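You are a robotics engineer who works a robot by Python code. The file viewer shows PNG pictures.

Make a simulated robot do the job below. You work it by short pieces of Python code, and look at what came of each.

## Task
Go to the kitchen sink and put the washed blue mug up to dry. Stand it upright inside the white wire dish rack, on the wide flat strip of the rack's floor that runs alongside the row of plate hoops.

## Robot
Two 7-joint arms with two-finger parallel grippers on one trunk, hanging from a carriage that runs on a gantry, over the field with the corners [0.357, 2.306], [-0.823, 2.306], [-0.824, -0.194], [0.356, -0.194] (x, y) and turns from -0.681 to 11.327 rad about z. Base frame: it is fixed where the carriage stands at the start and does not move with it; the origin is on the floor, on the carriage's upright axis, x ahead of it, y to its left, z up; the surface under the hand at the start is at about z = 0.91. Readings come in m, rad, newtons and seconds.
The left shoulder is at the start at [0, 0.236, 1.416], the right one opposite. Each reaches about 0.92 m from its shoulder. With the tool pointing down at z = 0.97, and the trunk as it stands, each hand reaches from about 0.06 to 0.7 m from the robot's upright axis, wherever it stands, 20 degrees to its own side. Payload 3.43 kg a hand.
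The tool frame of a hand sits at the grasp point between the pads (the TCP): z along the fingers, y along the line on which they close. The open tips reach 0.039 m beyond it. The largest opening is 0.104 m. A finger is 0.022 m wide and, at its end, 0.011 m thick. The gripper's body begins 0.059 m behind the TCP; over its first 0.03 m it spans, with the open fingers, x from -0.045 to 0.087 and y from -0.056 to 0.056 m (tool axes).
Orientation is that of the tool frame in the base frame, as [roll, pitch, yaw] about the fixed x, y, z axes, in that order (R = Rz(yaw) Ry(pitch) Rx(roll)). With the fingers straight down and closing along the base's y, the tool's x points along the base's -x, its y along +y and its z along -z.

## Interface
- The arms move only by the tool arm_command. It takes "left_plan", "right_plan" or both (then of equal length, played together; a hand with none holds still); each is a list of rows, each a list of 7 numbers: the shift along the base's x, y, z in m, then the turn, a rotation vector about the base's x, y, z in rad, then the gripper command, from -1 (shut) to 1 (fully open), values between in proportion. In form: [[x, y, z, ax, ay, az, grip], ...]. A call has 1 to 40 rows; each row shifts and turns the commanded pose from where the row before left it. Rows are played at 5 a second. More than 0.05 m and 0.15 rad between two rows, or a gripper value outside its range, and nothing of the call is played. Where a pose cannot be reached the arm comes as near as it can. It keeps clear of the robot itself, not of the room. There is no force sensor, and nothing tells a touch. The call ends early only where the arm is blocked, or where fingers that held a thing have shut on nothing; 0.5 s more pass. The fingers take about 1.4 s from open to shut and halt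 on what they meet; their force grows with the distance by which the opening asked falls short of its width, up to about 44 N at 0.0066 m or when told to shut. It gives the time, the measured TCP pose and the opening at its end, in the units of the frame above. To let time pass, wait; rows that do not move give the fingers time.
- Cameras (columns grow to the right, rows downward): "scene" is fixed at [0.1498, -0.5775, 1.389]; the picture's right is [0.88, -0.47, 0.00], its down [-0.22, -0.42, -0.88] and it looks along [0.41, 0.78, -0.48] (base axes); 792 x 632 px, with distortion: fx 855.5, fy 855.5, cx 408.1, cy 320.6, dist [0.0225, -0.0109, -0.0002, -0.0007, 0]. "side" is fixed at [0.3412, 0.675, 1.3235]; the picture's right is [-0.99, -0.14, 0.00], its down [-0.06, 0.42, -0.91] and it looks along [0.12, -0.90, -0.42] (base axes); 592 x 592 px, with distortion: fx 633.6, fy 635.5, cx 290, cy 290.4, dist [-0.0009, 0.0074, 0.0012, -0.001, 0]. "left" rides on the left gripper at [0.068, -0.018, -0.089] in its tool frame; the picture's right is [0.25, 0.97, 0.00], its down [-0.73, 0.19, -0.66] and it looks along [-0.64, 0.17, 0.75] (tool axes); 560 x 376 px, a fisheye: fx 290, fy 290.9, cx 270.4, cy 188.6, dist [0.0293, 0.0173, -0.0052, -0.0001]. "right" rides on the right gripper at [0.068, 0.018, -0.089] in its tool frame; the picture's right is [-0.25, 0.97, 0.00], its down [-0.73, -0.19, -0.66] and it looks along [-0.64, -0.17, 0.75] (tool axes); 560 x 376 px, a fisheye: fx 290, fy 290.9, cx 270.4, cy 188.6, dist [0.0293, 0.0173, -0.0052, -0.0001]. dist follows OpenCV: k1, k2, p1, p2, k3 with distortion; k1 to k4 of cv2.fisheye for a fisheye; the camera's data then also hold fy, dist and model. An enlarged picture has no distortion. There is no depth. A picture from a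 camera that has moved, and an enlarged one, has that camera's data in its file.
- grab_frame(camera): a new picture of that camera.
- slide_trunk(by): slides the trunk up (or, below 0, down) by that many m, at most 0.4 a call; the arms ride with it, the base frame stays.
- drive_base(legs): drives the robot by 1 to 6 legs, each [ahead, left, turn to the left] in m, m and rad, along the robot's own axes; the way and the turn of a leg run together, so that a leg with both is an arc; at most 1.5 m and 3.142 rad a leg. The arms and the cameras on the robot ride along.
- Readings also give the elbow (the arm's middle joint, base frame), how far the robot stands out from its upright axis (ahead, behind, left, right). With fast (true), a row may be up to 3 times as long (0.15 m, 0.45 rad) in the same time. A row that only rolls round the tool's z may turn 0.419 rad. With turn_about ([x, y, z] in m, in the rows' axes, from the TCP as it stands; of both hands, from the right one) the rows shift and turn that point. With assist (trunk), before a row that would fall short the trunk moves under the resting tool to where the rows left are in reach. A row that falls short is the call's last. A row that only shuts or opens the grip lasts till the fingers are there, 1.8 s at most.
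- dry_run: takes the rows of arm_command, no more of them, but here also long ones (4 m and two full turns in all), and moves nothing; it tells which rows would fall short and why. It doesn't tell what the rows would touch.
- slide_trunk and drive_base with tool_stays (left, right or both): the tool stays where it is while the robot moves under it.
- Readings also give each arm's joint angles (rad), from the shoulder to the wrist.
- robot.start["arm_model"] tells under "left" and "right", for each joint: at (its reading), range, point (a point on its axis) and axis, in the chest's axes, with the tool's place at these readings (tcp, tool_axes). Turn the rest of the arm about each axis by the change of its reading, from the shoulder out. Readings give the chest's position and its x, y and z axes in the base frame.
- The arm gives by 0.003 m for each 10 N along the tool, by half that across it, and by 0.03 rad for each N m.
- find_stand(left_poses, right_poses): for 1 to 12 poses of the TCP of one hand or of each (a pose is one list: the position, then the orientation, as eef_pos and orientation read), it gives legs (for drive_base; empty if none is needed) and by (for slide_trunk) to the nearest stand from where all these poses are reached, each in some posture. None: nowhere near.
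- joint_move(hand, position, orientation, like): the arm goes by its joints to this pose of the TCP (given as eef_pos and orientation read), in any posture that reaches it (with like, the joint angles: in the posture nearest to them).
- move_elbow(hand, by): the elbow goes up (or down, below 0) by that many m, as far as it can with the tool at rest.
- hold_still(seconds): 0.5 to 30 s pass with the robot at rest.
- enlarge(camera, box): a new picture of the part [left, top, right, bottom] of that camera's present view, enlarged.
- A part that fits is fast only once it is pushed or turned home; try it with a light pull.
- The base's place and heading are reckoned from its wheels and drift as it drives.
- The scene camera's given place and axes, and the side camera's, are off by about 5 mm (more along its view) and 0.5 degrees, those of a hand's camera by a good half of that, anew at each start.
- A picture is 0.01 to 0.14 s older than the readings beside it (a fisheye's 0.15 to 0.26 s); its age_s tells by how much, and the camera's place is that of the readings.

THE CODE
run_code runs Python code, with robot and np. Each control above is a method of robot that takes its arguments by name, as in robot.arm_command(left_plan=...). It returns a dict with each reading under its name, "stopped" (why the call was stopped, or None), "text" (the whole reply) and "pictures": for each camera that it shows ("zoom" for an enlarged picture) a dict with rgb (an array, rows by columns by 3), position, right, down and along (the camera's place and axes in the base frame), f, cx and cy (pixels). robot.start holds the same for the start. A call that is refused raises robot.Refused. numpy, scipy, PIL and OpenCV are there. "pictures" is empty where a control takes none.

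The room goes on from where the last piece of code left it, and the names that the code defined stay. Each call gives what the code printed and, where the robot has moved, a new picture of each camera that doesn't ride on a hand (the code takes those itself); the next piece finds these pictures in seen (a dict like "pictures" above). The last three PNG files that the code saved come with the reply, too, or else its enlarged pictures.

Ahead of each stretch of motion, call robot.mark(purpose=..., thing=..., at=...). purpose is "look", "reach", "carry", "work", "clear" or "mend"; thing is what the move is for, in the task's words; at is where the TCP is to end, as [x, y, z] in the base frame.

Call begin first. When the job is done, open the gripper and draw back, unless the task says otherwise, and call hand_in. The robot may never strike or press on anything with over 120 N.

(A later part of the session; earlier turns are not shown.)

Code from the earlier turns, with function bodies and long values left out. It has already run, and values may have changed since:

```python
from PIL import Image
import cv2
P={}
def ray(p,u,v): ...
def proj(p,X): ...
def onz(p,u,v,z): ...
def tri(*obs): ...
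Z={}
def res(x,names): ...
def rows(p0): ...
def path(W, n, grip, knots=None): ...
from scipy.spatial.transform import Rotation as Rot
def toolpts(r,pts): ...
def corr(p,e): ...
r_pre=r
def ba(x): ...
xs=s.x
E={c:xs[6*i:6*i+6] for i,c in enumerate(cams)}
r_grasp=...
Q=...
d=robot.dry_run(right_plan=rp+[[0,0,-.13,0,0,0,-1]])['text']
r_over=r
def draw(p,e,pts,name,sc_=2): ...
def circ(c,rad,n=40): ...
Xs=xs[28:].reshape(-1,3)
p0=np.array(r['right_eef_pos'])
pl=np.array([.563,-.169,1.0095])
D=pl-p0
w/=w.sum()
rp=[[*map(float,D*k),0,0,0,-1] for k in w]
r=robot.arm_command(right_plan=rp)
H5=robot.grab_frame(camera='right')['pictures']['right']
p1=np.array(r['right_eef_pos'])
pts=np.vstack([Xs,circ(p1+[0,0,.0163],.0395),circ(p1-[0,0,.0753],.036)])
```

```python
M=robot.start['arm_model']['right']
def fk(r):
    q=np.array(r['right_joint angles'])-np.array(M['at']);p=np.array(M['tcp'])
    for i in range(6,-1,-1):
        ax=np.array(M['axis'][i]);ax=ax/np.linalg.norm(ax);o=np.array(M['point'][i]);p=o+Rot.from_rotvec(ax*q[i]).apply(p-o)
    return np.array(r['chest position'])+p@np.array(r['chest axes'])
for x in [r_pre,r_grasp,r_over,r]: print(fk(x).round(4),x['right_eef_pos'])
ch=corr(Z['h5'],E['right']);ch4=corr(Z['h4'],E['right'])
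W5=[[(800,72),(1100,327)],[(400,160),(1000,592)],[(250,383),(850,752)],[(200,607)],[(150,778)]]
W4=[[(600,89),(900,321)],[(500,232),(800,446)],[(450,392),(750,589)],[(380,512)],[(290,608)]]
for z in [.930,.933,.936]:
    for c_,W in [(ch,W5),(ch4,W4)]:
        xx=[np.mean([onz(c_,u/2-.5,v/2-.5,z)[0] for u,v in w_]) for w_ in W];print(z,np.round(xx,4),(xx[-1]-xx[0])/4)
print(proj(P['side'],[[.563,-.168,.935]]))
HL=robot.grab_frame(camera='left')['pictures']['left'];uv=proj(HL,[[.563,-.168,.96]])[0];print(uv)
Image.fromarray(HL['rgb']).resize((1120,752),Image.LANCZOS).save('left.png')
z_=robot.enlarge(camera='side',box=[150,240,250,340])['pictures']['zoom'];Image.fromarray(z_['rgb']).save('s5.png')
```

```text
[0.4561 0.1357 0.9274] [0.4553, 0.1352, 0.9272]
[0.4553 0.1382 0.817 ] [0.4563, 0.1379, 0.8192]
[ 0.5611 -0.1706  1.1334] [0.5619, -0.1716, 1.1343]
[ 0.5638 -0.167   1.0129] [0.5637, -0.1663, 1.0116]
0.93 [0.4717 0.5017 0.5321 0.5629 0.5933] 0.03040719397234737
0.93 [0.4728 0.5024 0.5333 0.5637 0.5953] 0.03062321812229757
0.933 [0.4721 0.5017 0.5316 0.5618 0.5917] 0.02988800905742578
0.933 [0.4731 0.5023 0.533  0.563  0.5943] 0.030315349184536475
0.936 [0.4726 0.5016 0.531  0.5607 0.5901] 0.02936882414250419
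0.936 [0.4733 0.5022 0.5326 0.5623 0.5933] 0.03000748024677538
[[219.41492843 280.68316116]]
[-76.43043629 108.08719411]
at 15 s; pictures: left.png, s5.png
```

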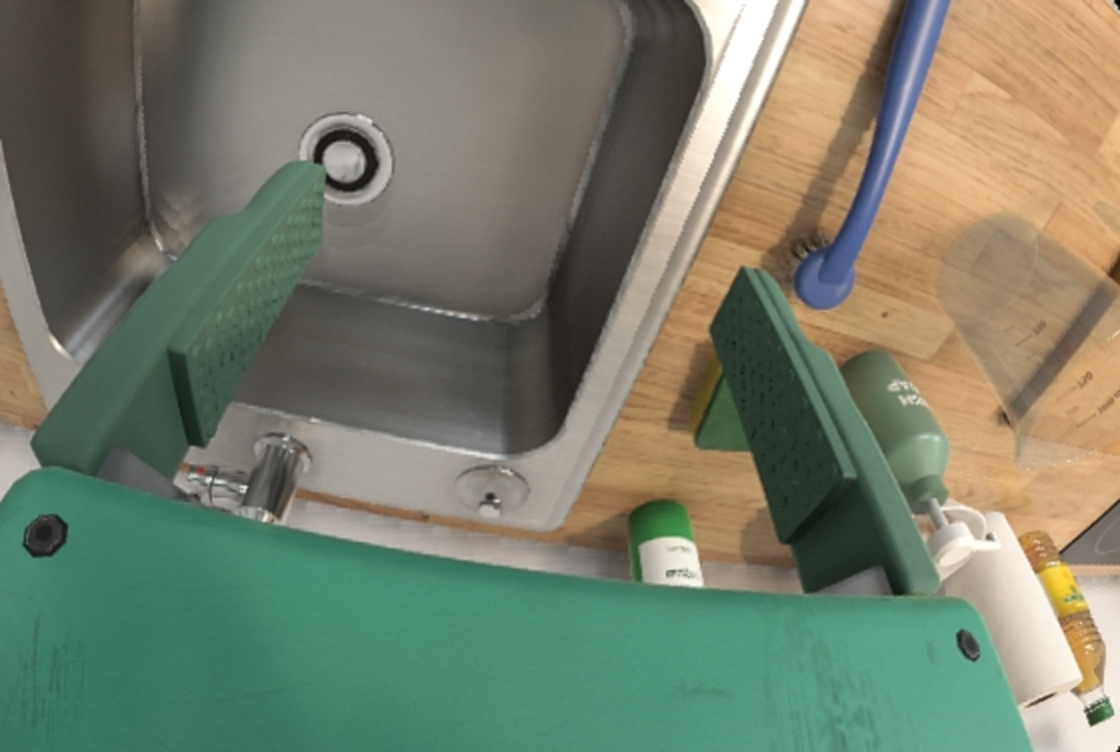

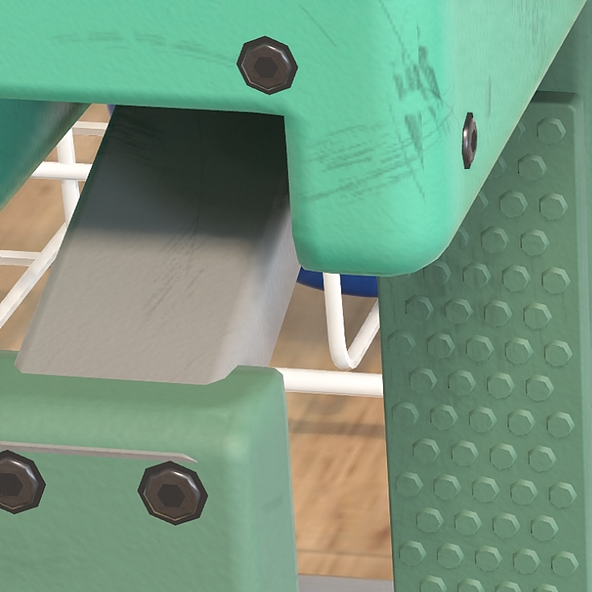

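```python
robot.mark(purpose='clear',thing='blue mug',at=[.53,-.167,1.165])
p1=np.array(r['right_eef_pos'])
rp,Q=path([[*p1,0],[p1[0],p1[1],1.10,0],[.53,-.167,1.165,0]],8,[.85,.85,.85,.85,1,1,1,1])
rp=[[0,0,0,0,0,0,.85]]+rp
d=robot.dry_run(right_plan=rp)['text'];print(d)
if 'every row' in d:
    r=robot.arm_command(right_plan=rp);print(r['text'])
    H6=robot.grab_frame(camera='right')['pictures']['right']
    pts=np.vstack([Xs,circ(p1+[0,0,.0163],.0395),circ(p1-[0,0,.0753],.036)])
    draw(H6,E['right'],pts,'right.png')
    Z['c6']=robot.enlarge(camera='scene',box=[520,340,740,530])['pictures']['zoom'];draw(Z['c6'],E['scene'],pts,'c6.png')
```

```text
every row is in reach
t: 18.4
left_eef_pos: [0.4269, 0.3735, 1.1464]
left_orientation: [3.141, 0.0, 3.141]
left_gripper_width: 0.104
left_joint angles: [-0.054, -0.496, 1.457, 1.101, 1.84, 2.868, 1.894]
left_elbow: [0.0768, 0.3933, 1.2128]
right_eef_pos: [0.5289, -0.1695, 1.1643]
right_orientation: [-3.14, 0.003, -2.389]
right_gripper_width: 0.1035
right_joint angles: [0.175, 0.08, 1.236, 0.689, 2.026, 2.663, 1.096]
right_elbow: [0.1761, -0.1041, 1.2544]
right joints allow a turn about the tool's z of: [2.094, -4.363]
trunk travel left (down, up): [-0.513, 0.127]
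robot x, y, heading: [0.003, 0.1628, -0.003]
stands out: [0.586, 0.152, 0.311, 0.387]
chest position: [-0.0001, 0.1621, 1.4197]
chest axes: [[1.0, -0.0018, 0.0], [0.0018, 1.0, 0.0], [0.0, 0.0, 1.0]]
at 18 s; pictures: scene, side, right.png, c6.png
```

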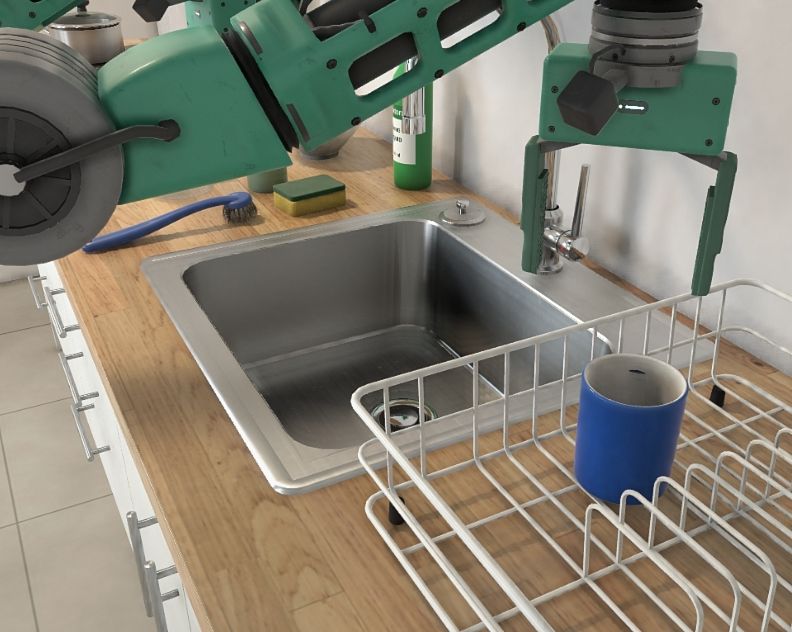

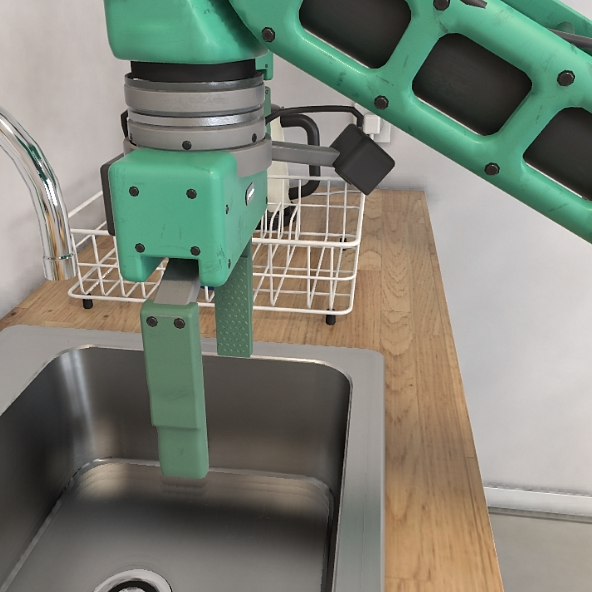

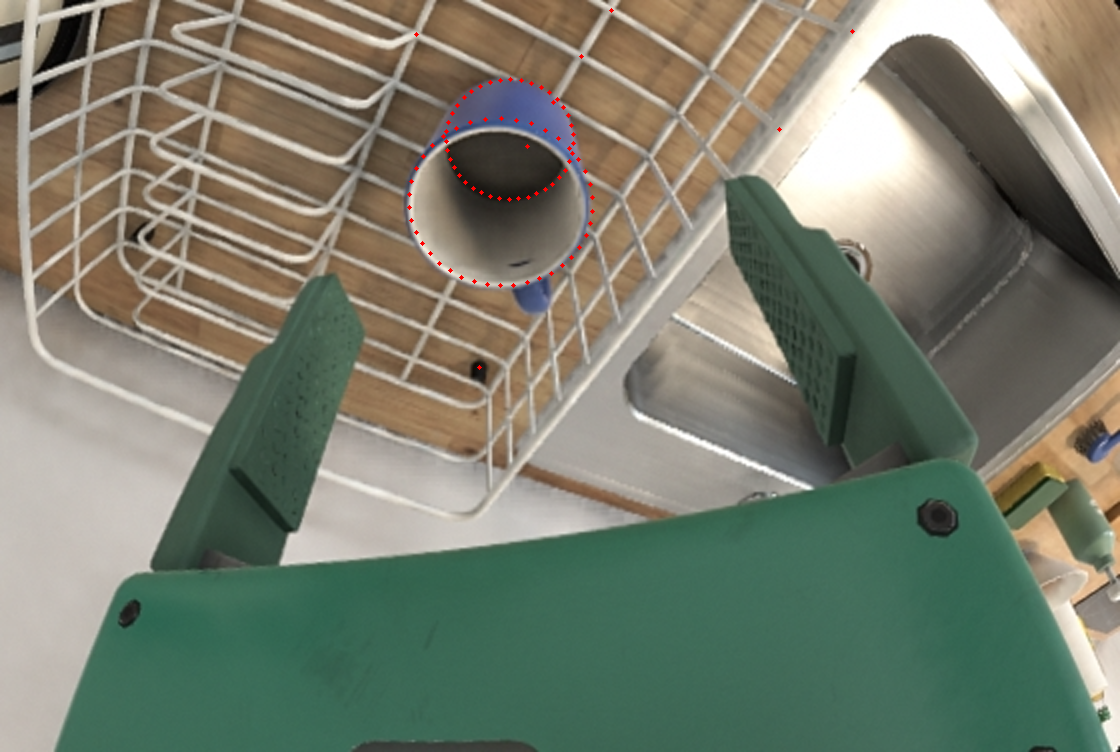

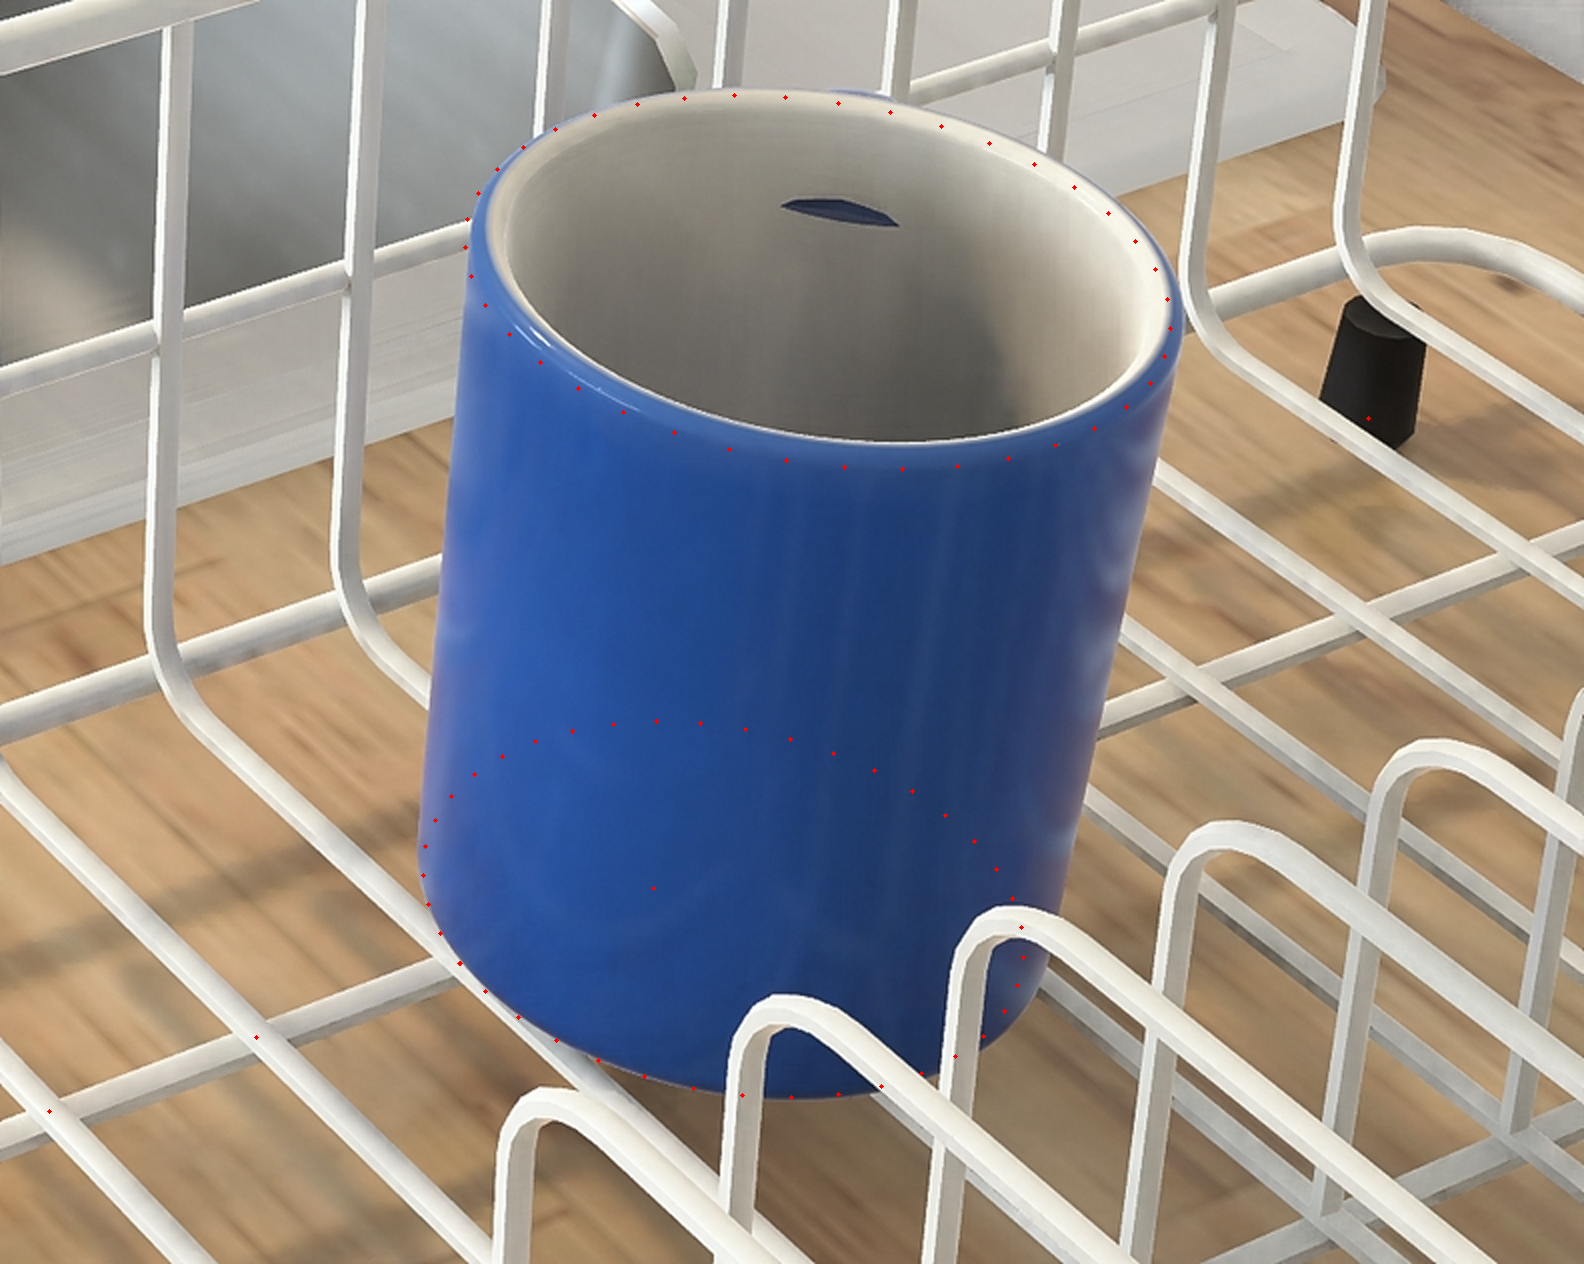

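Request:
hand_in()

```text
Handed in.
```

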